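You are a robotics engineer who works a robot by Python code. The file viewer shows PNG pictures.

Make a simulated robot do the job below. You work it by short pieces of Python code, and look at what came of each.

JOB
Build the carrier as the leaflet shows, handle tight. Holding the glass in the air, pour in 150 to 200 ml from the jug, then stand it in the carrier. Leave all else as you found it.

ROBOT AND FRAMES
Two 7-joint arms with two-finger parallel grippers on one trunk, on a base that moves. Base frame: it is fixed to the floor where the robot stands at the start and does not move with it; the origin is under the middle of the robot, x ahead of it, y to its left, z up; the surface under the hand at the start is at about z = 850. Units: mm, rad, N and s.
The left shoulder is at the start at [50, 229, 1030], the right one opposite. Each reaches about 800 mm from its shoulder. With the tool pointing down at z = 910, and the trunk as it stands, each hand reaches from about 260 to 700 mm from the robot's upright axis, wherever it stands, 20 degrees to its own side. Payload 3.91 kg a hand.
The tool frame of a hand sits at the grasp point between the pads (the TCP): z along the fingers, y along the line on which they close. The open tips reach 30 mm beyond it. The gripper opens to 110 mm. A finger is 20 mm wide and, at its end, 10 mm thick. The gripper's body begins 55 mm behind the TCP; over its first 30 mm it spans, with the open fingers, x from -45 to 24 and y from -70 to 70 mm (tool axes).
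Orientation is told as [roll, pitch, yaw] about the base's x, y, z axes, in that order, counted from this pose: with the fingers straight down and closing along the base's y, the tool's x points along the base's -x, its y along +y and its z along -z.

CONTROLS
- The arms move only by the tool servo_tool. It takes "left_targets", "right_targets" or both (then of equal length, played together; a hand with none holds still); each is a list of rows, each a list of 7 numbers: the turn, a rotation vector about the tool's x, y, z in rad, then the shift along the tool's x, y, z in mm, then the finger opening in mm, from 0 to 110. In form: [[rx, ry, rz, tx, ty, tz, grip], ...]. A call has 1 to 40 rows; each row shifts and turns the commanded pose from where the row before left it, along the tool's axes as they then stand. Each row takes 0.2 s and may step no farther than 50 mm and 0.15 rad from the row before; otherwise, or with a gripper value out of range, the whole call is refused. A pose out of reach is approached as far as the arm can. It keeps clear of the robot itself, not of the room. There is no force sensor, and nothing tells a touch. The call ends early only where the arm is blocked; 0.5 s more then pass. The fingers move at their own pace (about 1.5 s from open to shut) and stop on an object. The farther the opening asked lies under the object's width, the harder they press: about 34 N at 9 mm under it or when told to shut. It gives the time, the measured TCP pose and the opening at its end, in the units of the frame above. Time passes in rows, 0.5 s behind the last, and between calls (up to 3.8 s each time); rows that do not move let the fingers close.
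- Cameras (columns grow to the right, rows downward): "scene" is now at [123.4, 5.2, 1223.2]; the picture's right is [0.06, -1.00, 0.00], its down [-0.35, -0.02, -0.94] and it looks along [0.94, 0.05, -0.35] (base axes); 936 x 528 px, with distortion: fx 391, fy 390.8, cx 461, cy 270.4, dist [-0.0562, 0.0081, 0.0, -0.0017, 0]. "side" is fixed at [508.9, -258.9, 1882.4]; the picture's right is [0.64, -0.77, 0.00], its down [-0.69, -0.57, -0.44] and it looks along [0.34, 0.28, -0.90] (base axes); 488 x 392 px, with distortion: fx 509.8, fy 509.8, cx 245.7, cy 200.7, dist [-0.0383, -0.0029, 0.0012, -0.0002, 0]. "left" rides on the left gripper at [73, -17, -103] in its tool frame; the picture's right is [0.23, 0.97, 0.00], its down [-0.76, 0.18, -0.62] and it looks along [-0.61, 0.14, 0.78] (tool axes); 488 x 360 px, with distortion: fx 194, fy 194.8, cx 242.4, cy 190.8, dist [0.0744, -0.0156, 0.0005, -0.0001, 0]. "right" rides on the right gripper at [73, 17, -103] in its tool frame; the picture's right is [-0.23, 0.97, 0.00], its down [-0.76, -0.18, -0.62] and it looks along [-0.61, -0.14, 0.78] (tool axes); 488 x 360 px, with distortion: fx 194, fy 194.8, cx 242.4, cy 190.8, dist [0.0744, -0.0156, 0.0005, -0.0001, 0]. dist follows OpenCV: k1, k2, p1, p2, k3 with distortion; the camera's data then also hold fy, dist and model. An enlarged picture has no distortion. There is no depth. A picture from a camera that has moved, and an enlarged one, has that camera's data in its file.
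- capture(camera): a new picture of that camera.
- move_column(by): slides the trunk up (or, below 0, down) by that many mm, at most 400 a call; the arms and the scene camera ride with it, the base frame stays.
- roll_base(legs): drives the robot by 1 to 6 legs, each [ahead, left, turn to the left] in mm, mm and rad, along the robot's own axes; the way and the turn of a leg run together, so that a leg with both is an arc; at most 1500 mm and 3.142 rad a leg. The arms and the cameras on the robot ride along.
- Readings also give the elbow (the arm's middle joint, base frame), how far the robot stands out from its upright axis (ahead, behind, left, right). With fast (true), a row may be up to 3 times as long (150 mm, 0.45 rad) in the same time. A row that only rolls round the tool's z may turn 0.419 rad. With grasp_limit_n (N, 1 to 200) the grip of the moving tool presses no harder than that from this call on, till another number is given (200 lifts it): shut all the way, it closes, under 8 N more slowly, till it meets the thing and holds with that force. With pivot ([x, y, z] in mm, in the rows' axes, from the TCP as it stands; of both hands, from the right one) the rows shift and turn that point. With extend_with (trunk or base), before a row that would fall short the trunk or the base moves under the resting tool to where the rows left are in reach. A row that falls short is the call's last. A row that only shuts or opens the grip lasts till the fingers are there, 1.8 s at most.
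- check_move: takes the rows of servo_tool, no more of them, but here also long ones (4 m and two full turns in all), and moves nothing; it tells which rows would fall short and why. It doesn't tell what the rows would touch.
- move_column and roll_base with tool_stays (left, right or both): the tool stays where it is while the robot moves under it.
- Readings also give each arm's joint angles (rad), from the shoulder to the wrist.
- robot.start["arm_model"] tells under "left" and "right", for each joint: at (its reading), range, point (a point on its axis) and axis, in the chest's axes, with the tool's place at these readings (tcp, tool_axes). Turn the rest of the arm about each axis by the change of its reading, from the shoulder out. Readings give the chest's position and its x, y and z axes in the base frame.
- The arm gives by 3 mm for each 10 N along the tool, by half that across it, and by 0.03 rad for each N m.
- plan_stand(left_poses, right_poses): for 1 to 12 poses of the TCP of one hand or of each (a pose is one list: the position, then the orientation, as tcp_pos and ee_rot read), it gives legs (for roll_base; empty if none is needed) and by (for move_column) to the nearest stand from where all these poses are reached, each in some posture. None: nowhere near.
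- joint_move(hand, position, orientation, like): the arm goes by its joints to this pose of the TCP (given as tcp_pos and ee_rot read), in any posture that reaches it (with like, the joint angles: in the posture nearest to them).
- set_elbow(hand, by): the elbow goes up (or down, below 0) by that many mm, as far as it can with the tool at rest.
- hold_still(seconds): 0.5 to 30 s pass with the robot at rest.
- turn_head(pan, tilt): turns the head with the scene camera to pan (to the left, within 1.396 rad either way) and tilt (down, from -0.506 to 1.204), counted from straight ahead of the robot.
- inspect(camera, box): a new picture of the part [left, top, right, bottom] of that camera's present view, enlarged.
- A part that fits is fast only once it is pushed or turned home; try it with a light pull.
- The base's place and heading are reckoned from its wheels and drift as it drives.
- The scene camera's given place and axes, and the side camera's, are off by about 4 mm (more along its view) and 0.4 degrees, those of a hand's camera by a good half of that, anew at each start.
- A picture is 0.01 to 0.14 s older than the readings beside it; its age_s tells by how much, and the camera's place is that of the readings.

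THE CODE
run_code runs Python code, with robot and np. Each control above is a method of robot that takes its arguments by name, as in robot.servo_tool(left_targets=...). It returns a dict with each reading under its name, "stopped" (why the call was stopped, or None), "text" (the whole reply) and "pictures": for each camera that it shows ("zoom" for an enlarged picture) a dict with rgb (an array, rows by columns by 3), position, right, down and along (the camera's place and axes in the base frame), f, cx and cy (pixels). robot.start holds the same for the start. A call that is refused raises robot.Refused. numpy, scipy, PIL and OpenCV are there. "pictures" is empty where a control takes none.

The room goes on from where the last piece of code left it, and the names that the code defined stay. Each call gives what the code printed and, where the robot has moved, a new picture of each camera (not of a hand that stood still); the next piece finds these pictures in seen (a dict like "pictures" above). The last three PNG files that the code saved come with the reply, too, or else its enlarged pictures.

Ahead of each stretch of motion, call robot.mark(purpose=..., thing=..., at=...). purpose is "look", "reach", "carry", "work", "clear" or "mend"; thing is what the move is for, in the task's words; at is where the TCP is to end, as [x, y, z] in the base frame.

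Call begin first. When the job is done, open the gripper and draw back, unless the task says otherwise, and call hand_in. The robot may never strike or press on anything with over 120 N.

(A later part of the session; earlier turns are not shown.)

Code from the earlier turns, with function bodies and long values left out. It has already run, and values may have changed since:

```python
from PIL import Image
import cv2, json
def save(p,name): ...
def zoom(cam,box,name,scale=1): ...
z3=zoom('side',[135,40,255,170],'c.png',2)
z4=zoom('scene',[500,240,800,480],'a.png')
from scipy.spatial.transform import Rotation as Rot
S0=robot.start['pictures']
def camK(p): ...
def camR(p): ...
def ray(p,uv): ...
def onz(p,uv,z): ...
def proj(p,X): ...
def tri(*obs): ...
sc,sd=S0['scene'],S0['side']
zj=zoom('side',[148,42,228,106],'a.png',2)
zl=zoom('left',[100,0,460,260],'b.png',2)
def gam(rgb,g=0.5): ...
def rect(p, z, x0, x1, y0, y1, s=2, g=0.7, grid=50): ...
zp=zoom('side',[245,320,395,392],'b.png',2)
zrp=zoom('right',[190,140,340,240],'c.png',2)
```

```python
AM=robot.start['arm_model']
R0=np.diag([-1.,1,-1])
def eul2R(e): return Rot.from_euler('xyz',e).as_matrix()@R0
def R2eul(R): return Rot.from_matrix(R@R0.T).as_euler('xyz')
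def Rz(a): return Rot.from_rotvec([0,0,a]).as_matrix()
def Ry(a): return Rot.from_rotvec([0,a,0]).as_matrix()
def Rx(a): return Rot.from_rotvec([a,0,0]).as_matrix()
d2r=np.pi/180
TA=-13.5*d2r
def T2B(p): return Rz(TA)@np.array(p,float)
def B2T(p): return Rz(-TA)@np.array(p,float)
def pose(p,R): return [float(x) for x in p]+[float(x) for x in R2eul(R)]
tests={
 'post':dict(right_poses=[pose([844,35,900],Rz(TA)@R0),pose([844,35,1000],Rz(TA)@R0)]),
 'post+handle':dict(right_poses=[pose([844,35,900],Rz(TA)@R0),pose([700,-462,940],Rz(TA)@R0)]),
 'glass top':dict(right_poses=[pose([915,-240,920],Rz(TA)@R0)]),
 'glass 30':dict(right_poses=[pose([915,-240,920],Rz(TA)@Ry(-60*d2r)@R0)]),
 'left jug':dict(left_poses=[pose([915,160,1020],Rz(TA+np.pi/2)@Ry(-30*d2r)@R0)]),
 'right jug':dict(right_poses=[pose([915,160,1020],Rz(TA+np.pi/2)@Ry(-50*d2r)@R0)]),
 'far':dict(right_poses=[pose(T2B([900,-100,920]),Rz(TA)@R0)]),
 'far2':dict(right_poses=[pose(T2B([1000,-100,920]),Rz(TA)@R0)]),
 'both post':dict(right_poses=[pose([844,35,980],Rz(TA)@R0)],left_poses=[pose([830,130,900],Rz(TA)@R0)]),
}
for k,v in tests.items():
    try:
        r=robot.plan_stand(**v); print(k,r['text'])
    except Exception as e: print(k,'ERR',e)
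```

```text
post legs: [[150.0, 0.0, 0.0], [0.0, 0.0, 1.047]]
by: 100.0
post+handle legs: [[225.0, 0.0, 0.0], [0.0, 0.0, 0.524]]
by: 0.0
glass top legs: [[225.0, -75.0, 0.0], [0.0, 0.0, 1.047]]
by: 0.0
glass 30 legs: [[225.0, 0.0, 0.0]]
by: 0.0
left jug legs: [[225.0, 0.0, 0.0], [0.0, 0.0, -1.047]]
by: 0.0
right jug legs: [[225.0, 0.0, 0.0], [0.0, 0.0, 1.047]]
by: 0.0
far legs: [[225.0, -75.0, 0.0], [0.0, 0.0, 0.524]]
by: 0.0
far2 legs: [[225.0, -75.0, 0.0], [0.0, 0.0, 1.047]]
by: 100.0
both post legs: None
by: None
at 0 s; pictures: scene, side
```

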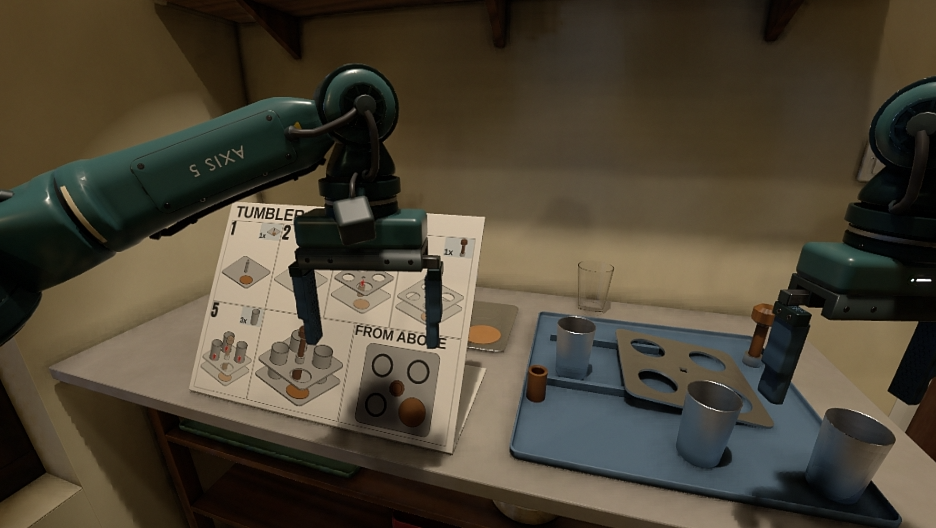

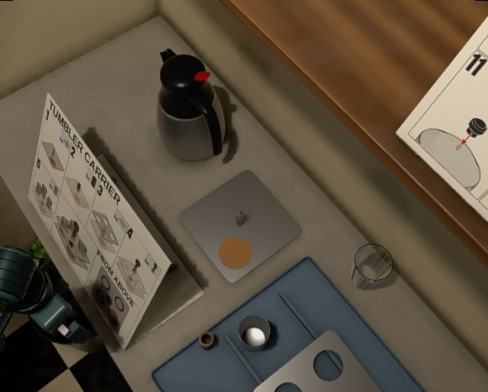

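```python
def onplane(p,uv,n,d0):
    d=ray(p,uv); o=np.array(p['position'],float); n=np.array(n,float)
    t=(d0-o@n)/(d@n); return o+d*np.asarray(t)[...,None]
xt=T2B([1,0,0]); yt=T2B([0,1,0])
print('wall foot',[B2T(onz(sd,uv,851)) for uv in [(160,15),(250,122),(420,300),(488,365)]])
print('front edge',[B2T(onz(sc,uv,851)) for uv in [(50,369),(300,438),(600,510)]],B2T(onz(sd,(110,352),851)))
for uv in [(298,57),(500,45),(770,40),(240,22),(400,12),(600,0)]: print('wall',uv,B2T(onplane(sc,uv,xt,1010)))
for z in [1450,1500,1550]: print('shelf edge',z,B2T(onz(sd,(222,0),z)),B2T(onz(sd,(488,262),z)),B2T(onz(sc,(155,0),z)))
# FK / IK
def fk(side,q,chest=np.zeros(3),Rc=np.eye(3)):
    m=AM[side]; R=np.eye(3); t=np.zeros(3); pts=[]; axs=[]
    for i in range(7):
        a=np.array(m['axis'][i]); a=a/np.linalg.norm(a); p=np.array(m['point'][i])
        pts.append(R@p+t); axs.append(R@a)
        Ri=Rot.from_rotvec(a*(q[i]-m['at'][i])).as_matrix()
        t=t+R@(p-Ri@p); R=R@Ri
    tcp=R@np.array(m['tcp'])+t; Rt=R@np.array(m['tool_axes']).T
    return Rc@tcp+chest,Rc@Rt,np.array(pts)@Rc.T+chest,np.array(axs)@Rc.T
def ik(side,p,R,q0,chest,Rc,it=80,center=0.0):
    q=np.array(q0,float); rg=np.array(AM[side]['range']); lo,hi=rg[:,0]+0.03,rg[:,1]-0.03
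    for k in range(it):
        t,Rt,pts,axs=fk(side,q,chest,Rc)
        e=np.r_[(p-t)/300,Rot.from_matrix(R@Rt.T).as_rotvec()]
        if np.linalg.norm(e)<5e-4: break
        J=np.r_[np.cross(axs,t-pts).T/300,axs.T]
        w=np.ones(7)
        for _ in range(3):
            Jw=J*w; dq=w*(Jw.T@np.linalg.solve(Jw@Jw.T+1e-3*np.eye(6),e))
            bad=((q+dq>hi)&(dq>0)&(q>hi-1e-6))|((q+dq<lo)&(dq<0)&(q<lo+1e-6))
            if not bad.any(): break
            w[bad]=0
        dq*=min(1,0.3/max(1e-9,np.abs(dq).max())); q=np.clip(q+dq,lo,hi)
    return q,np.linalg.norm(e[:3])*300,np.linalg.norm(e[3:]),pts
ST=robot.start
print(fk('right',ST['right_joint angles'],np.array(ST['chest position']))[:2])
for s in ['left','right']:
    print(s,'zero pose',fk(s,np.zeros(7))[2],fk(s,np.zeros(7))[3],fk(s,np.zeros(7))[:2])
```

```text
wall foot [array([1007.3,  865.2,  851. ]), array([991.3, 432.2, 851. ]), array([1007. , -130.2,  851. ]), array([1021.9, -304.8,  851. ])]
front edge [array([424.6, 848.3, 851. ]), array([430.4, 342.4, 851. ]), array([433.7, -23.6, 851. ])] [441.8 162.7 851. ]
wall (298, 57) [1010.   713.5 1388.5]
wall (500, 45) [1010.   216.3 1385.9]
wall (770, 40) [1010. -278. 1381.]
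wall (240, 22) [1010.   874.8 1478.9]
wall (400, 12) [1010.   438.4 1462.5]
wall (600, 0) [1010.    24.5 1456.7]
shelf edge 1450 [ 816.  262. 1450.] [ 818.8 -144.3 1450. ] [ 723.7  791.  1450. ]
shelf edge 1500 [ 785.9  216.3 1500. ] [ 788.4 -143.  1500. ] [ 857.  958. 1500.]
shelf edge 1550 [ 755.7  170.6 1550. ] [ 757.9 -141.7 1550. ] [ 990.4 1124.9 1550. ]
(array([ 403.7, -304.3, 1045.3]), array([[-1.,  0., -0.],
       [ 0.,  1., -0.],
       [ 0., -0., -1.]]))
left zero pose [[  50.   164.6    0. ]
 [  50.   229.     0. ]
 [  50.   229.   -93. ]
 [  70.   229.  -310. ]
 [  50.   228.9 -406. ]
 [  49.9  228.9 -610. ]
 [  49.9  228.9 -665. ]] [[ 0. -1.  0.]
 [ 1.  0.  0.]
 [ 0.  0.  1.]
 [-0. -1. -0.]
 [ 0.  0.  1.]
 [ 0. -1. -0.]
 [ 0. -0.  1.]] (array([  49.9,  228.9, -800. ]), array([[-1., -0., -0.],
       [-0.,  1.,  0.],
       [ 0.,  0., -1.]]))
right zero pose [[  50.  -164.6    0. ]
 [  50.  -229.     0. ]
 [  50.  -229.   -93. ]
 [  70.  -229.  -310. ]
 [  50.1 -229.  -406.1]
 [  50.1 -229.  -610.1]
 [  50.1 -229.  -665.1]] [[ 0. -1.  0.]
 [-1.  0. -0.]
 [ 0.  0. -1.]
 [ 0. -1. -0.]
 [ 0.  0. -1.]
 [ 0. -1. -0.]
 [ 0. -0. -1.]] (array([  50.1, -229. , -800.1]), array([[-1., -0.,  0.],
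       [-0.,  1., -0.],
       [-0., -0., -1.]]))
at 0 s; pictures: none, as the robot has not moved
```

```python
def probe(name,**v):
    r=robot.plan_stand(**v); legs=r.get('legs')
    s=''
    if legs: 
        p=B2T([sum(l[0] for l in legs),sum(l[1] for l in legs),0]); s=f'T {p[:2]} head {sum(l[2] for l in legs)/d2r+13.5:.0f}'
    print(name,legs,r.get('by'),s)
for x,y in [(1040,-100),(1080,-100),(1120,-100),(1040,100),(1040,250),(1000,400),(950,500)]:
    probe(f'R {x},{y}',right_poses=[pose(T2B([x,y,920]),Rz(TA)@R0)])
for x,y in [(1040,100),(1000,400),(950,500)]:
    probe(f'L {x},{y}',left_poses=[pose(T2B([x,y,920]),Rz(TA)@R0)])
probe('both',right_poses=[pose(T2B([812,231,990]),Rz(TA)@R0)],left_poses=[pose(T2B([780,400,950]),Rz(TA)@R0)])
# bin rim
pts=np.array([(494,235),(520,170),(580,120),(650,110),(700,140),(722,200),(700,280),(650,330),(600,345),(540,315)])/2
for z in [250,300,350]:
    P=np.array([B2T(q) for q in onz(zl,pts,z)])[:,:2]
    A=np.c_[2*P,np.ones(len(P))]; s=np.linalg.lstsq(A,(P**2).sum(1),rcond=None)[0]; print(z,s[:2],np.sqrt(s[2]+s[0]**2+s[1]**2))
print('bottom',B2T(onz(zl,(565/2,215/2),5)), 'cabinet',B2T(onz(zl,(400/2,252/2),100)),B2T(onz(zl,(100/2,85/2),100)))
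```

```text
R 1040,-100 [[225.0, -75.0, 0.0], [0.0, 0.0, 1.047]] 100.0 T [236.3 -20.4] head 73
R 1080,-100 None None 
R 1120,-100 None None 
R 1040,100 None None 
R 1040,250 None None 
R 1000,400 None None 
R 950,500 None None 
L 1040,100 None None 
L 1000,400 None None 
L 950,500 None None 
both None None 
250 [387.  554.4] 160.723956681366
300 [385.5 533.9] 151.83435730739535
350 [384.1 513.4] 142.94475793342457
bottom [396.8 557.    5. ] cabinet [570.8 303.7 100. ] [ 568.  -202.6  100. ]
at 0 s; pictures: scene, side
```

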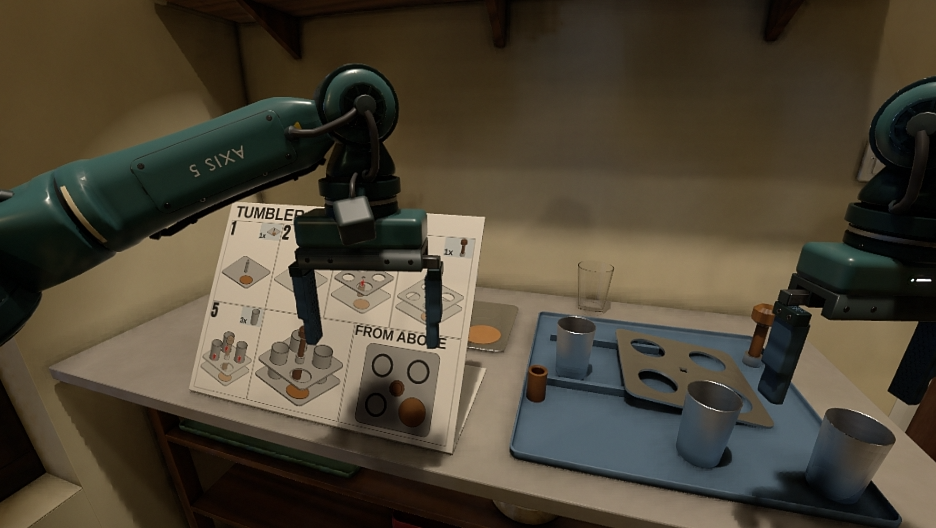

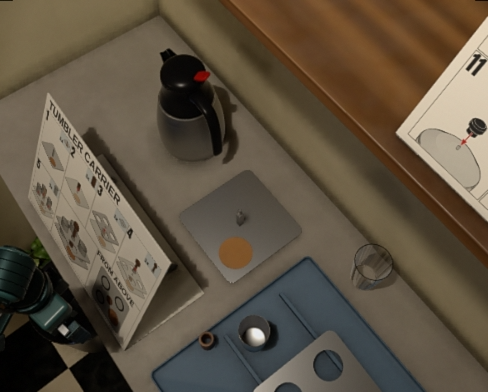

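```python
robot.mark(purpose='reach',thing='sleeve (raise the trunk over the leaflet)',at=[403,-304,1275])
r=robot.move_column(by=230); print(r['text'])
robot.mark(purpose='look',thing='floor in front of the table',at=[403,-304,1275])
r=robot.turn_head(pan=0.0,tilt=1.1); print(r['text'])
```

```text
clock: 3.4
left_tcp_pos: [466.9, 112.9, 1282.7]
left_ee_rot: [0.001, 0.0, 0.001]
left_grip_width: 109.7
left_joint angles: [1.939, 0.463, -1.419, 1.454, -1.264, 1.913, -2.068]
left_elbow: [317.3, 351.4, 1364.9]
right_tcp_pos: [402.5, -302.8, 1274.4]
right_ee_rot: [0.0, 0.0, 0.002]
right_grip_width: 110.0
right_joint angles: [-0.332, 2.332, 0.574, 1.78, -0.852, 1.531, -2.599]
right_elbow: [136.8, -447.0, 1463.9]
trunk travel left (down, up): [-480.0, 23.0]
robot x, y, heading: [-1.3, 1.9, -0.002]
stands out: [513.0, 295.0, 416.0, 521.0]
chest position: [-0.2, -0.2, 1257.9]
chest axes: [[1.0, 0.0, 0.0], [0.0, 1.0, 0.0], [0.0, 0.0, 1.0]]
head pan, tilt: [0.056, 0.354]
clock: 4.9
left_tcp_pos: [466.9, 113.1, 1283.0]
left_ee_rot: [0.001, 0.0, 0.001]
left_grip_width: 109.7
left_joint angles: [1.939, 0.463, -1.419, 1.454, -1.264, 1.913, -2.07]
left_elbow: [317.3, 351.4, 1364.9]
right_tcp_pos: [402.3, -302.8, 1274.7]
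right_ee_rot: [0.0, 0.0, 0.002]
right_grip_width: 110.0
right_joint angles: [-0.332, 2.332, 0.574, 1.778, -0.852, 1.532, -2.599]
right_elbow: [136.8, -447.0, 1463.9]
trunk travel left (down, up): [-480.0, 23.0]
robot x, y, heading: [-1.3, 1.9, -0.002]
stands out: [513.0, 295.0, 416.0, 521.0]
chest position: [-0.3, -0.2, 1258.0]
chest axes: [[1.0, 0.0, 0.0], [0.0, 1.0, 0.0], [0.0, 0.0, 1.0]]
head pan, tilt: [0.002, 1.098]
at 5 s; pictures: scene, right, left, side
```

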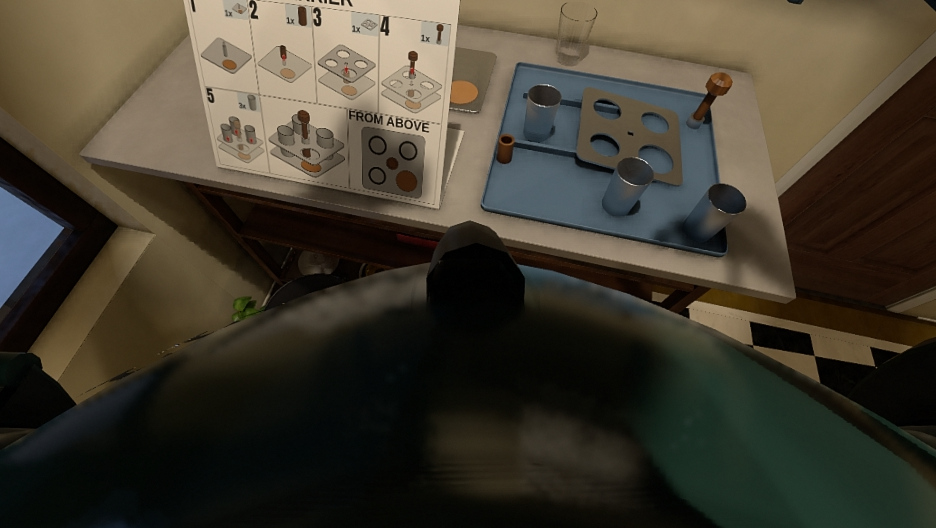

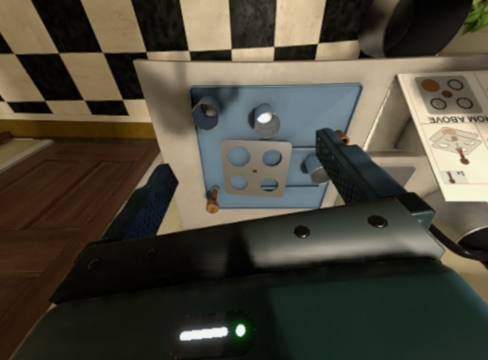

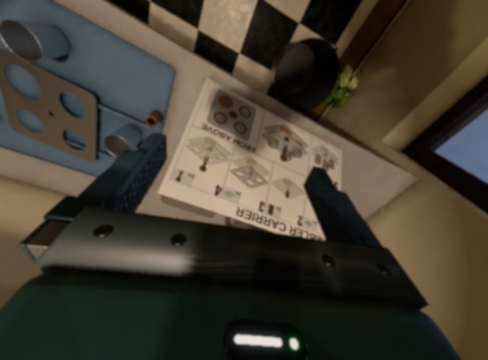

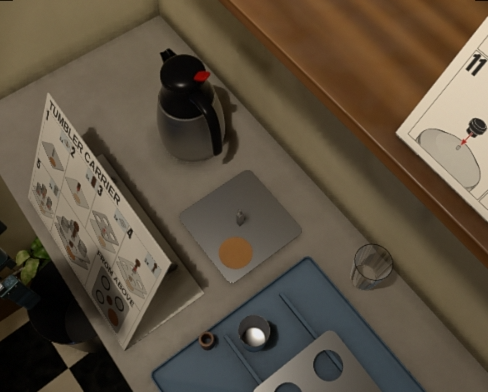

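```python
S1=dict(seen)
print({k:v for k,v in S1['scene'].items() if k!='rgb'})
l1=zoom('scene',[180,0,470,120],'a.png',1.5)
l2=zoom('scene',[190,85,450,215],'b.png',1.5)
p1=zoom('scene',[560,70,760,190],'c.png',1.5)
p1r=zoom('right',[195,130,305,215],'d.png',2)
import os; os.remove('d.png')
```

```text
{'position': array([  93.1,    0.1, 1390.6]), 'right': array([ 0., -1.,  0.]), 'down': array([-0.9, -0. , -0.5]), 'along': array([ 0.5,  0. , -0.9]), 'f': 391.0, 'cx': 461.0, 'cy': 270.4, 'fy': 390.8, 'dist': array([-0.1,  0. ,  0. , -0. ,  0. ]), 'model': 'radial', 'age_s': 0.032}
at 5 s; pictures: a.png, b.png, c.png
```

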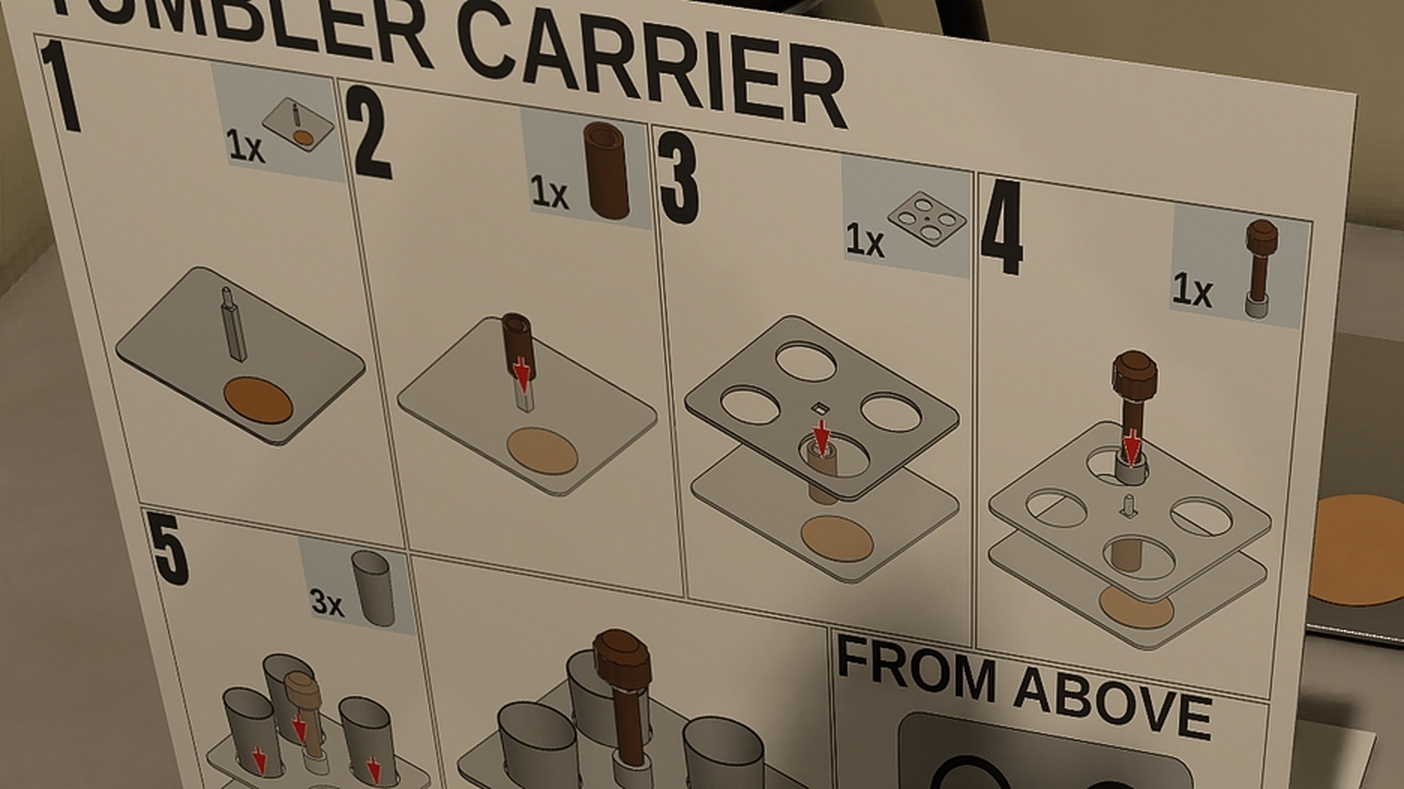

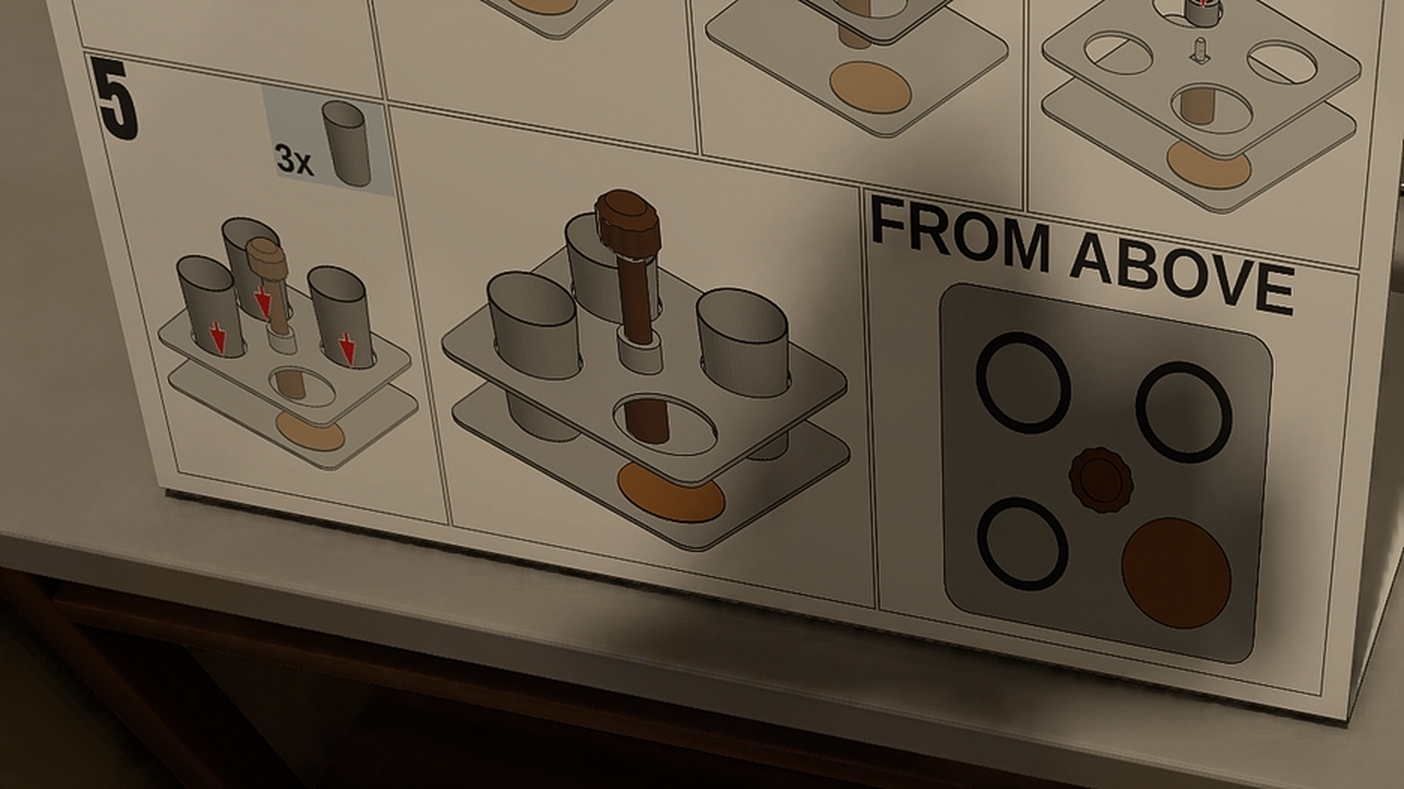

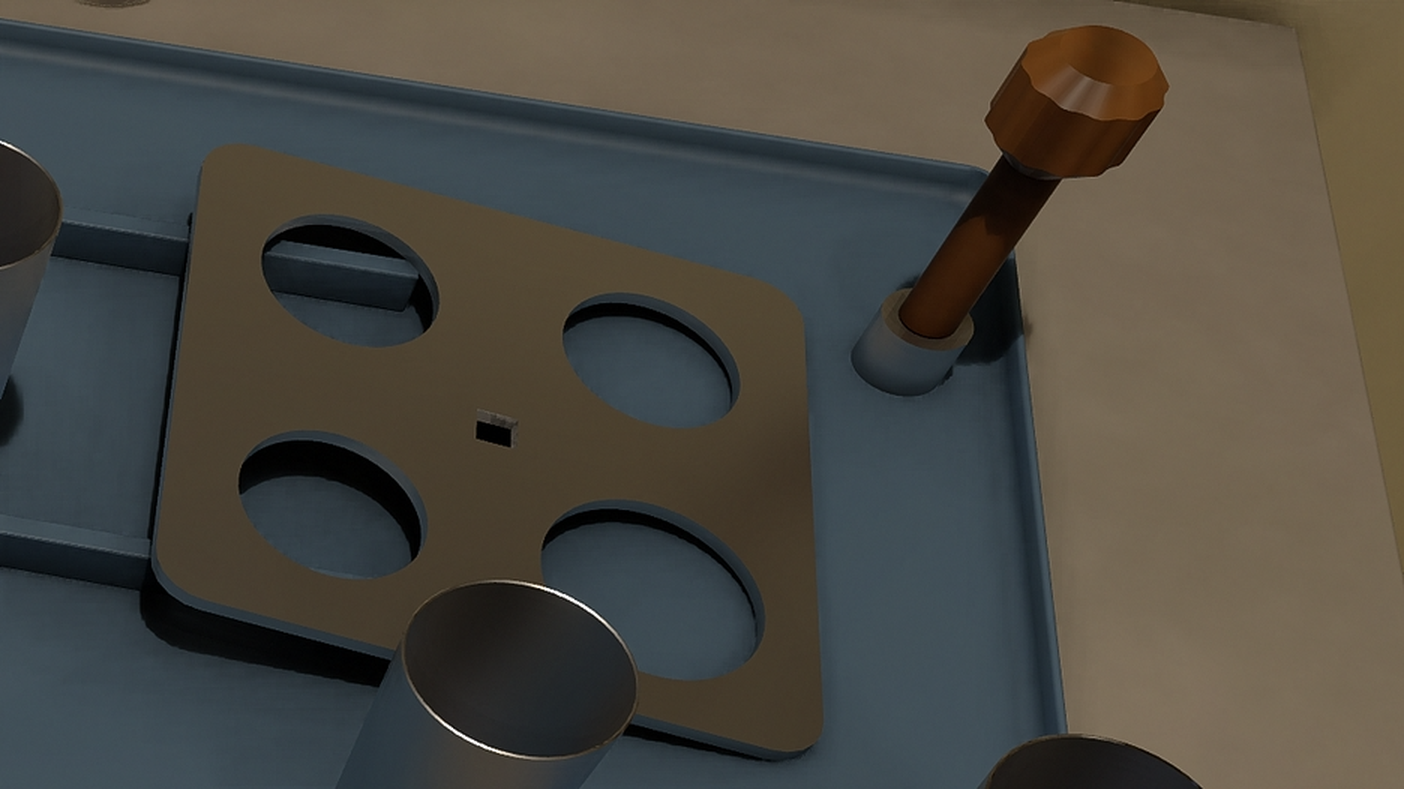

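```python
from scipy.optimize import least_squares
from scipy.ndimage import map_coordinates, gaussian_filter
def circ(c,r,R=np.eye(3),n=72,a0=0,a1=360):
    a=np.linspace(a0,a1,n,endpoint=(a1-a0<360))*d2r
    return np.array(c,float)+np.c_[r*np.cos(a),r*np.sin(a),0*a]@R.T
def seg(a,b,n=20): return np.linspace(np.array(a,float),np.array(b,float),n)
def snap(p,P,w=6,mode='edge',sig=1.0):
    uv=proj(p,P); t=np.gradient(uv,axis=0); t/=np.linalg.norm(t,axis=1)[:,None]; n=np.c_[t[:,1],-t[:,0]]
    key=('g',sig)
    if key not in p: p[key]=np.stack([gaussian_filter(np.sqrt(p['rgb'][...,c].astype(float))*16,sig) for c in range(3)],-1)
    im=p[key]; s=np.arange(-w,w+.01,0.25)
    Q=uv[:,None,:]+s[None,:,None]*n[:,None,:]
    V=np.stack([map_coordinates(im[...,c],[Q[...,1],Q[...,0]],order=1,mode='nearest') for c in range(3)],-1)
    if mode=='edge': G=np.linalg.norm(np.gradient(V,axis=1),axis=2)*4
    elif mode=='dark': G=V.mean(2).mean(1,keepdims=True)-V.mean(2)
    elif mode=='bright': G=V.mean(2)-V.mean(2).mean(1,keepdims=True)
    elif mode=='up': G=np.gradient(V.mean(2),axis=1)*4
    elif mode=='down': G=-np.gradient(V.mean(2),axis=1)*4
    G=gaussian_filter(G,(0,1.5)); k=G.argmax(1); H,W=im.shape[:2]
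    ok=(k>0)&(k<len(s)-1)&(uv[:,0]>2)&(uv[:,0]<W-3)&(uv[:,1]>2)&(uv[:,1]<H-3)&(G.max(1)>1.0)
    return uv+s[k][:,None]*n,n,ok
def fitc(model,x0,ws=(8,5,3,2),mode='edge',prior=None,verbose=True,sig=1.0):
    # model(x)-> list of (picture, 3D curve[,mode])
    x=np.array(x0,float)
    for w in ws:
        T=[snap(c[0],c[1],w,c[2] if len(c)>2 else mode,sig) for c in model(x)]
        def res(x):
            o=[((proj(c[0],c[1])-t[0])*t[1]).sum(1)[t[2]] for c,t in zip(model(x),T)]
            if prior is not None: o.append(prior(x))
            return np.concatenate(o)
        s=least_squares(res,x,loss='soft_l1' if w>4 else 'cauchy',f_scale=0.7,x_scale='jac'); x=s.x
    if verbose: print('n',len(s.fun),'med',np.median(np.abs(s.fun)).round(2))
    return x
def draw(p,curves,name=None,scale=1.5,g=0.7,col=(0,255,0)):
    im=cv2.resize(gam(p['rgb'],g),None,fx=scale,fy=scale,interpolation=cv2.INTER_CUBIC)
    for P in curves:
        for u,v in proj(p,np.atleast_2d(P)):
            if abs(u)<5000 and abs(v)<5000: cv2.circle(im,(int(round((u+.5)*scale-.5)),int(round((v+.5)*scale-.5))),1,col,-1)
    if name: Image.fromarray(im).save(name)
    return im
np.set_printoptions(precision=2)
print('sq',tri((p1,(497/1.5,428/1.5)),(z4,(527,275))), tri((p1,(497/1.5,428/1.5)),(zp,(520/2,780/2))))
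for n,a,b,c in [('FL',(333,505),(471,299),(281,746)),('BL',(351,281),(448,229),(538,534)),('BR',(651,360),(579,258),(755,815))]:
    print(n,tri((p1,np.array(a)/1.5),(z4,b)),tri((p1,np.array(a)/1.5),(z4,b),(zp,np.array(c)/2)))
def plateR(x): return Rz(x[3]*d2r)@Rx(x[4]*d2r)@Ry(x[5]*d2r)
def platecurves(x,n=48):
    R=plateR(x); c=x[:3]; h,r,rb,hb,L=x[6:11]
    C=[circ(c+R@[sx*h,sy*h,0],r,R,n) for sx,sy in [(1,1),(1,-1),(-1,1)]]+[circ(c+R@[-hb,-hb,0],rb,R,n)]
    for k in range(4):
        Rk=R@Rz(k*np.pi/2); C.append(seg(c+Rk@[L,-80,0],c+Rk@[L,80,0],16))
    return C
x0=np.array([652,-315,869,-13.5,6,0,48,29,35,48,98])
draw(p1,platecurves(x0),'a.png'); draw(zp,platecurves(x0),'b.png',2); draw(p1r,platecurves(x0),'c.png',2)
```

```text
sq (array([ 647.79, -315.89,  871.  ]), [1.0964218633851737, 1.0964218633851108]) (array([ 661.81, -326.17,  856.7 ]), [0.8744825770624731, 0.87448257706247])
FL (array([ 615.19, -261.23,  871.92]), [0.528971289933529, 0.5289712899337015]) (array([ 623.96, -266.56,  864.29]), [1.2147419061935694, 1.503267014469027, 1.3461154356467369])
BL (array([ 712.77, -284.18,  869.22]), [0.6967302316475651, 0.6967302316475469]) (array([ 719.96, -288.75,  863.73]), [0.9756892863225621, 1.8684212886965523, 2.0893238044134157])
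BR (array([ 685.42, -374.75,  862.92]), [0.8773369142701513, 0.8773369142700704]) (array([ 698.17, -383.88,  853.09]), [1.7012335520250392, 1.9590592950738668, 1.3411624992678155])
at 5 s; pictures: a.png, b.png, c.png
```

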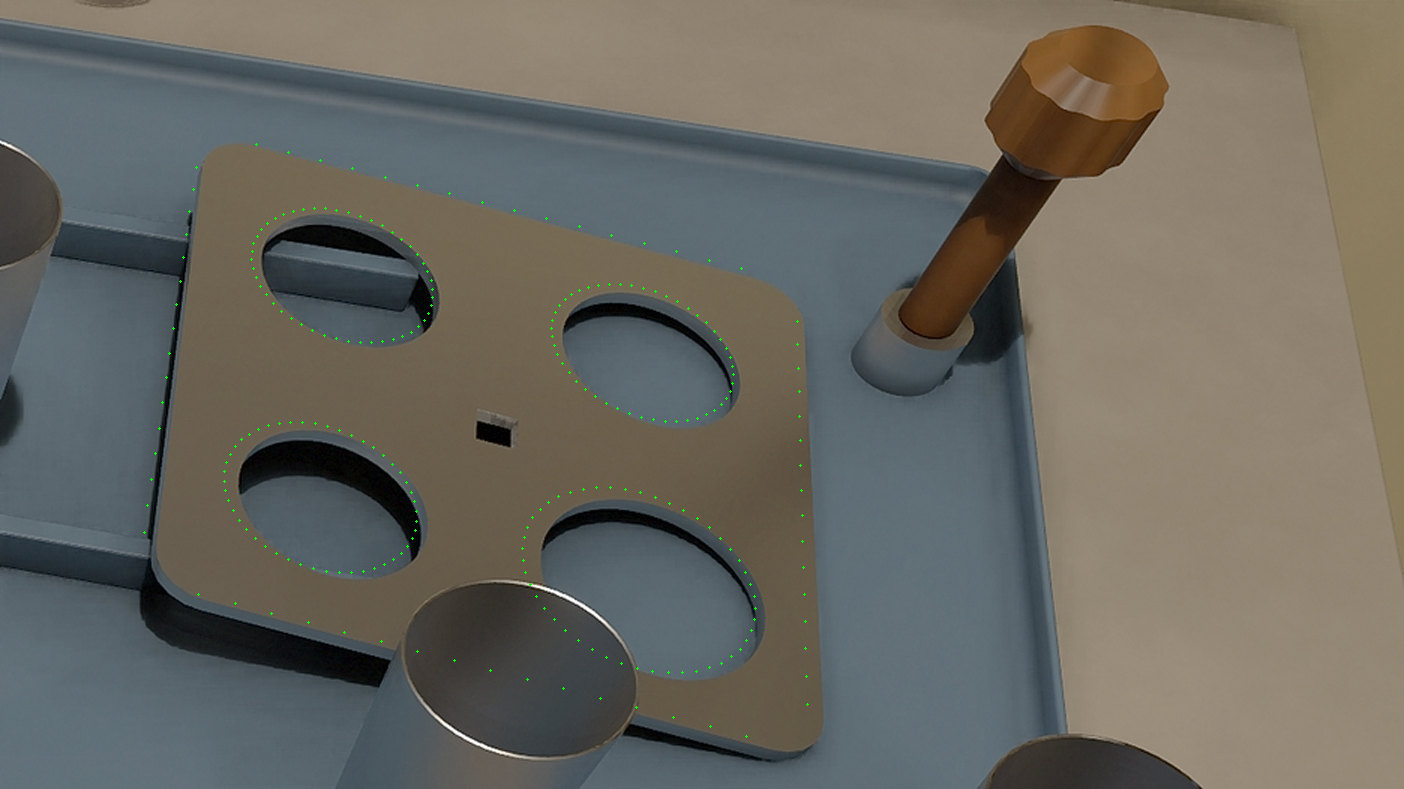

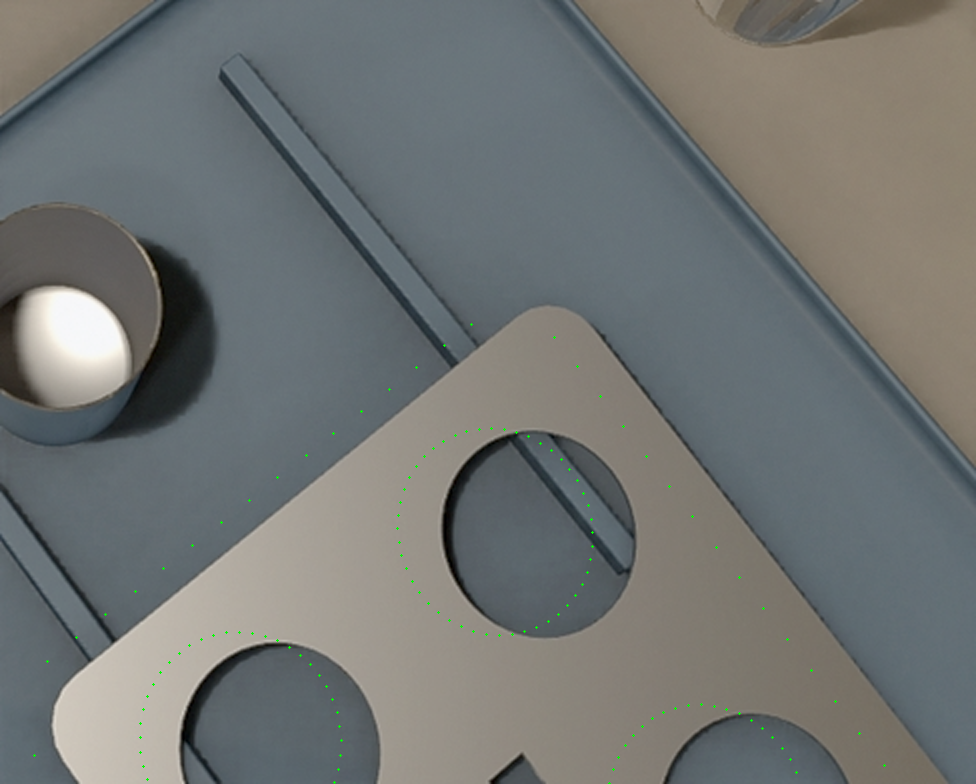

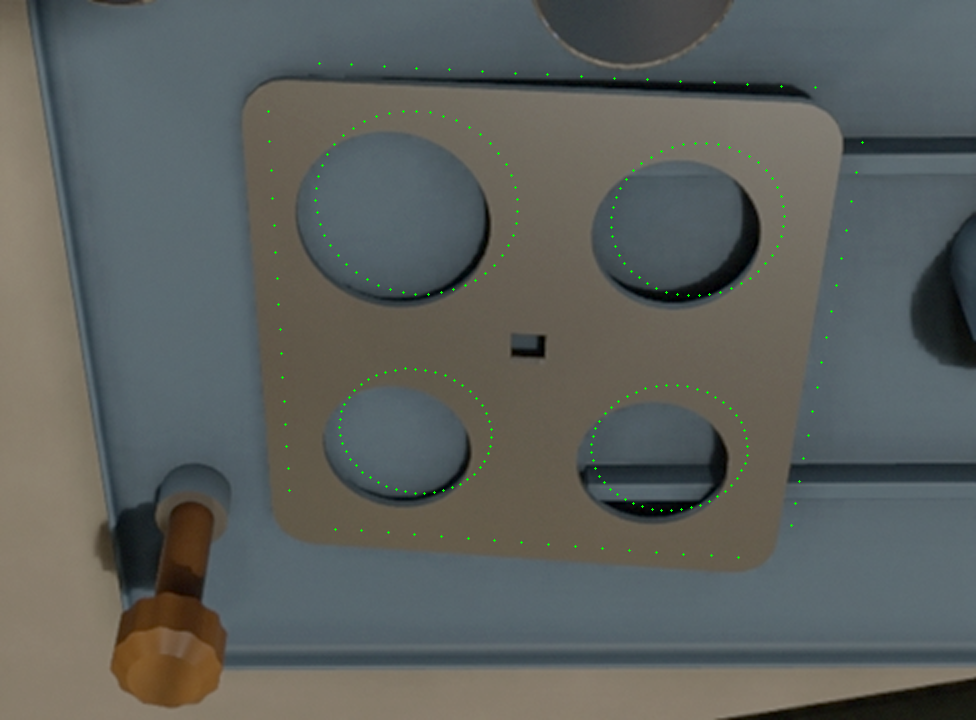

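```python
def warm(p):
    q={k:v for k,v in p.items() if isinstance(k,str)}
    f=p['rgb'].astype(float)+4; w=(f[...,0]-f[...,2])/(f[...,0]+f[...,2])
    w=np.clip((w+0.1)/0.25,0,1); q['rgb']=np.repeat((w**2*255)[...,None],3,2).astype(np.uint8); return q
def adj(p,c):
    q=dict(p); R=camR(p); Rn=R@Rot.from_rotvec(np.array(c[3:6])*d2r).as_matrix()
    q['position']=np.array(p['position'])+R@c[:3]; q['right'],q['down'],q['along']=Rn.T; return q
views={'p1':(p1,'scene'),'z4':(z4,'scene'),'zp':(zp,'side'),'p1r':(p1r,'right'),'zrp':(zrp,'right')}
xg=np.array([660,-324,861,-13.5,6,0,48,29,35,48,99])
E={}
for k,(p,cam) in views.items():
    pw=warm(p)
    g=xg if k not in('p1','z4') else np.array([648,-316,870,-13.5,6,0,48,29,35,48,99])
    x=fitc(lambda x:[(pw,c) for c in platecurves(x)],g,ws=(14,8,4,2),prior=lambda x:(x-g)/np.array([20,20,2,3,3,3,1,1,1,1,1]))
    print(k,x)
    E[k]=[snap(pw,c,2) for c in platecurves(x)]
    if k=='p1': draw(p,platecurves(x),'a.png')
    if k=='p1r': draw(p,platecurves(x),'b.png',2)
    if k=='zp': draw(p,platecurves(x),'c.png',2)
cams=['scene','side','right']; sig={'scene':[3,3,5,.3,.3,.3],'side':[3,3,5,.3,.3,.3],'right':[1.5,1.5,2.5,.18,.18,.18]}
def res(y):
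    o=[]
    for k,(p,cam) in views.items():
        i=cams.index(cam); q=adj(p,y[11+6*i:17+6*i])
        for c,t in zip(platecurves(y),E[k]): o.append(((proj(q,c)-t[0])*t[1]).sum(1)[t[2]]*0.5)
    for i,c in enumerate(cams): o.append(y[11+6*i:17+6*i]/sig[c])
    return np.concatenate(o)
s=least_squares(res,np.r_[xg,np.zeros(18)],loss='soft_l1',f_scale=1,x_scale='jac'); y=s.x
print(y[:11],y[11:].reshape(3,6),np.median(abs(s.fun)))
print('sd',np.sqrt(np.diag(np.linalg.inv(s.jac.T@s.jac))))
```

```text
n 255 med 0.03
p1 [ 647.96 -317.15  869.93  -12.91    6.93    0.41   48.4    28.44   33.95   48.39   98.79]
n 244 med 0.24
z4 [ 649.16 -315.63  869.31  -12.64    6.82    0.38   48.18   27.87   34.96   47.1    98.5 ]
n 133 med 0.25
zp [ 659.41 -327.6   861.08  -13.04    7.93    1.18   49.77   28.73   35.     48.    102.22]
n 250 med 0.14
p1r [ 661.71 -323.86  861.35  -12.91    6.54    0.26   49.35   29.02   34.59   49.4   100.87]
n 152 med 0.43
zrp [ 662.86 -324.06  861.3   -12.71    5.19    2.18   48.13   28.43   34.64   50.    101.11]
[ 664.81 -329.1   863.02  -13.04    6.57    0.11   49.61   28.99   34.91   49.64  101.61] [[-1.79 -2.17 -2.26  0.21  0.41 -0.01]
 [ 0.55 -0.93 -0.25  0.14  0.21 -0.09]
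 [-0.94 -4.33 -2.5  -0.82 -0.35  0.24]] 0.20900118773066903
sd [2.81 2.06 2.48 0.13 0.15 0.21 0.21 0.13 0.19 0.24 0.41 2.35 2.32 1.22 0.21 0.15 0.08 2.78 2.88 3.13 0.2  0.21 0.16 1.71 2.67 1.18 0.17 0.1  0.12]
at 5 s; pictures: a.png, c.png, b.png
```

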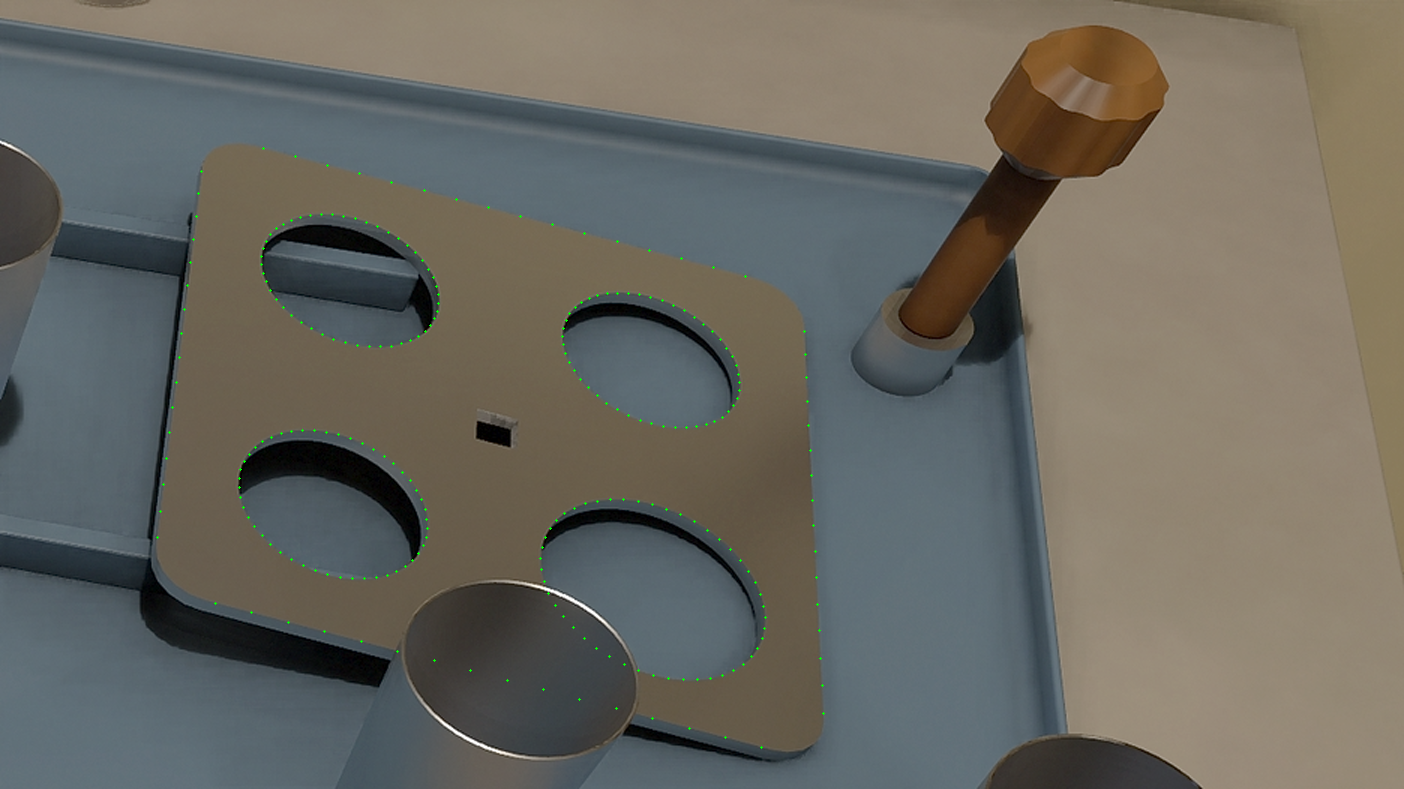

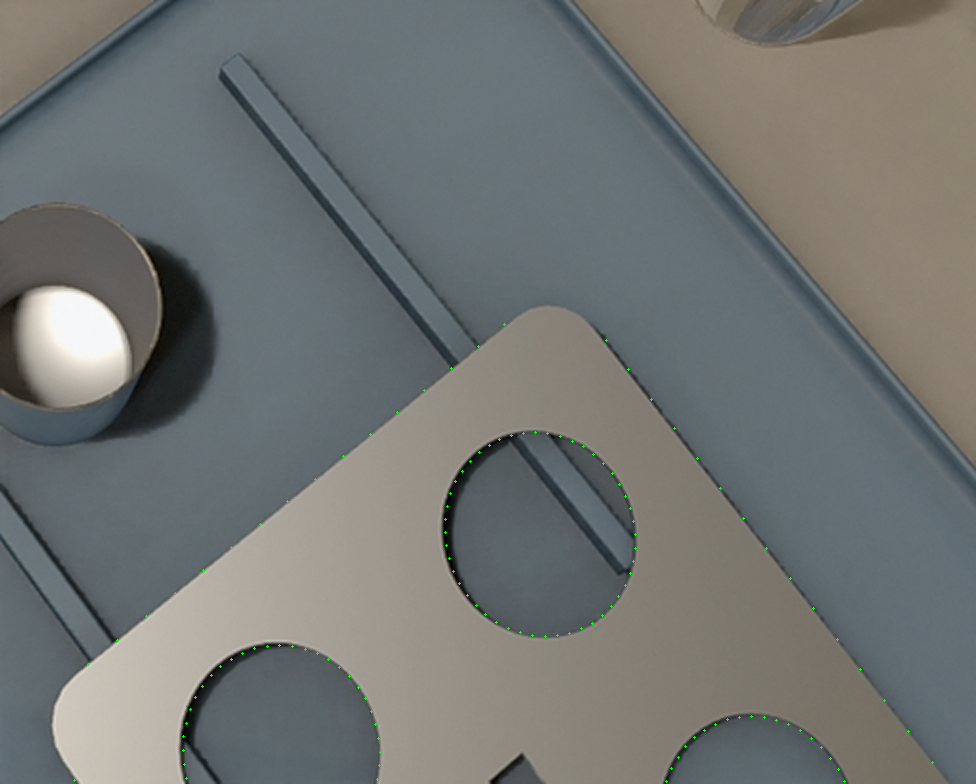

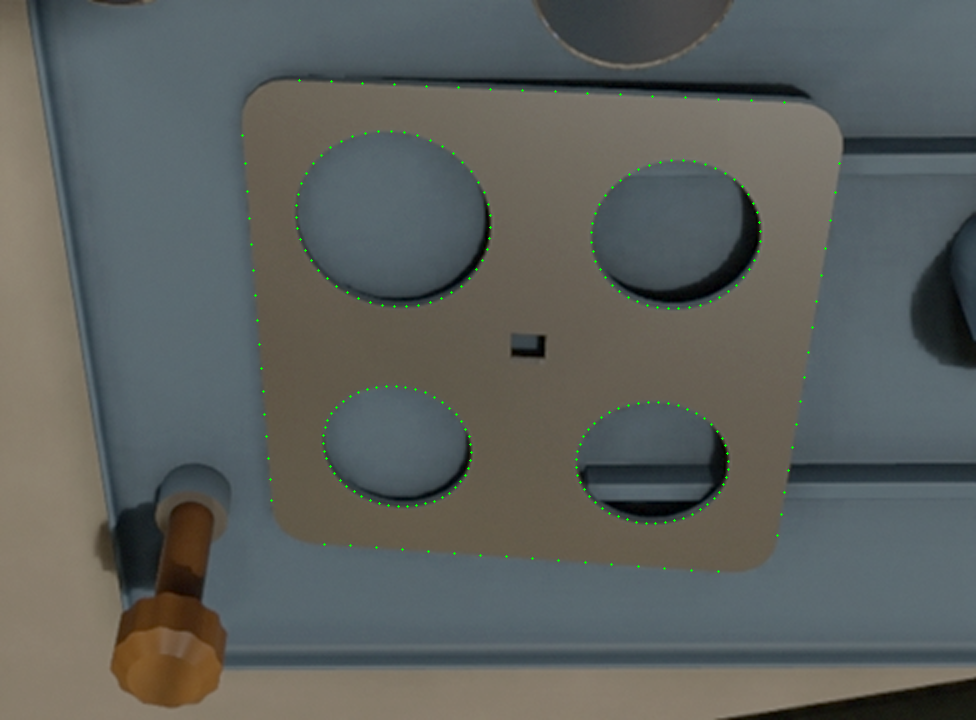

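```python
zb=zoom('side',[0,250,130,370],'a.png',2)
zb2=zoom('left',[250,20,370,130],'b.png',2)
g=np.r_[T2B([390,555,250]),160]
x=fitc(lambda x:[(zb2,circ(x[:3],x[3])),(zl,circ(x[:3],x[3])),(zb,circ(x[:3],x[3]))],g,ws=(20,12,6,3))
print(B2T(x[:3]),x[3])
draw(zb,[circ(x[:3],x[3])],'a.png',2,0.5); draw(zb2,[circ(x[:3],x[3])],'b.png',2,0.5)
def stand(bx,by,th,z): return T2B([bx,by,z]),Rz(TA+th*d2r)
ch,Rc=stand(245,88,17,1258)
q=np.array(ST['right_joint angles'])
def TR(yaw=0,tilt=0,tdir=0):
    # tool pointing down, yawed in table frame; tilted so that the fingers lean toward azimuth tdir
    return Rz(TA)@Rz(tdir*d2r)@Ry(-tilt*d2r)@Rz(-tdir*d2r)@Rz(yaw*d2r)@R0
for n,p,R in [('sleeve',[607,63,905],TR(35)),('post hi',[812,231,990],TR(35)),('post',[812,231,905],TR(35)),('plate',[722,-165,890],TR(45)),('post plate',[812,231,920],TR(45)),('handle',[795,-290,960],TR(0)),('t3',[536,-288,940],TR(0)),('t2',[547,-145,940],TR(0)),('t1',[682,13,940],TR(0)),('FL hole',[862,281,940],TR(45,15,40))]:
    q,e1,e2,pts=ik('right',T2B(p),R,q,ch,Rc); print(n,q,round(e1,1),round(e2,3),'elbow',B2T(pts[3]))
q,e1,e2,pts=ik('left',T2B([812,231,1010]),TR(0),ST['left_joint angles'],ch,Rc); print('left',q,e1,e2,B2T(pts[3]))
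```

```text
n 144 med 0.9
[385.65 534.58 308.77] 152.6331627923685
sleeve [-1.12  2.54  0.57  2.23 -1.73  0.69 -1.95] 64.5 0.086 elbow [ 640.61 -205.87 1356.14]
post hi [-1.12  2.54  0.9   1.77 -1.28  0.87 -2.48] 156.9 0.258 elbow [ 640.   -201.9  1361.28]
post [-1.12  2.54  0.75  1.81 -1.31  0.7  -2.47] 195.7 0.273 elbow [ 640.4  -203.48 1358.86]
plate [-1.12  2.22  0.27  1.82 -1.46  0.61 -2.97] 0.1 0.001 elbow [ 604.77 -295.53 1324.27]
post plate [-1.12  2.54  0.78  1.81 -1.32  0.73 -2.64] 188.0 0.27 elbow [ 640.35 -203.21 1359.23]
handle [-0.98  1.95  0.39  1.46 -1.25  0.99 -2.8 ] 0.0 0.0 elbow [ 549.22 -357.1  1309.7 ]
t3 [-1.06  0.75  0.83  2.33 -2.09  1.57 -2.77] 0.0 0.0 elbow [ 250.5  -381.91 1139.42]
t2 [-0.54  1.06  0.1   2.48 -2.21  1.64 -2.12] 5.1 0.009 elbow [ 382.66 -393.64 1119.74]
t1 [ 0.48  0.59 -0.62  1.97 -2.34  1.95 -2.05] 0.1 0.0 elbow [ 537.98 -231.82 1031.23]
FL hole [ 1.38 -0.13 -1.78  0.49 -1.57  1.06 -2.97] 3.6 0.009 elbow [ 628.38   27.22 1196.83]
left [ 1.48 -0.16 -1.63  0.58 -1.58  1.47 -2.69] 0.006087326269069454 1.1772334508428922e-05 [ 534.45  342.88 1229.5 ]
at 5 s; pictures: a.png, b.png
```

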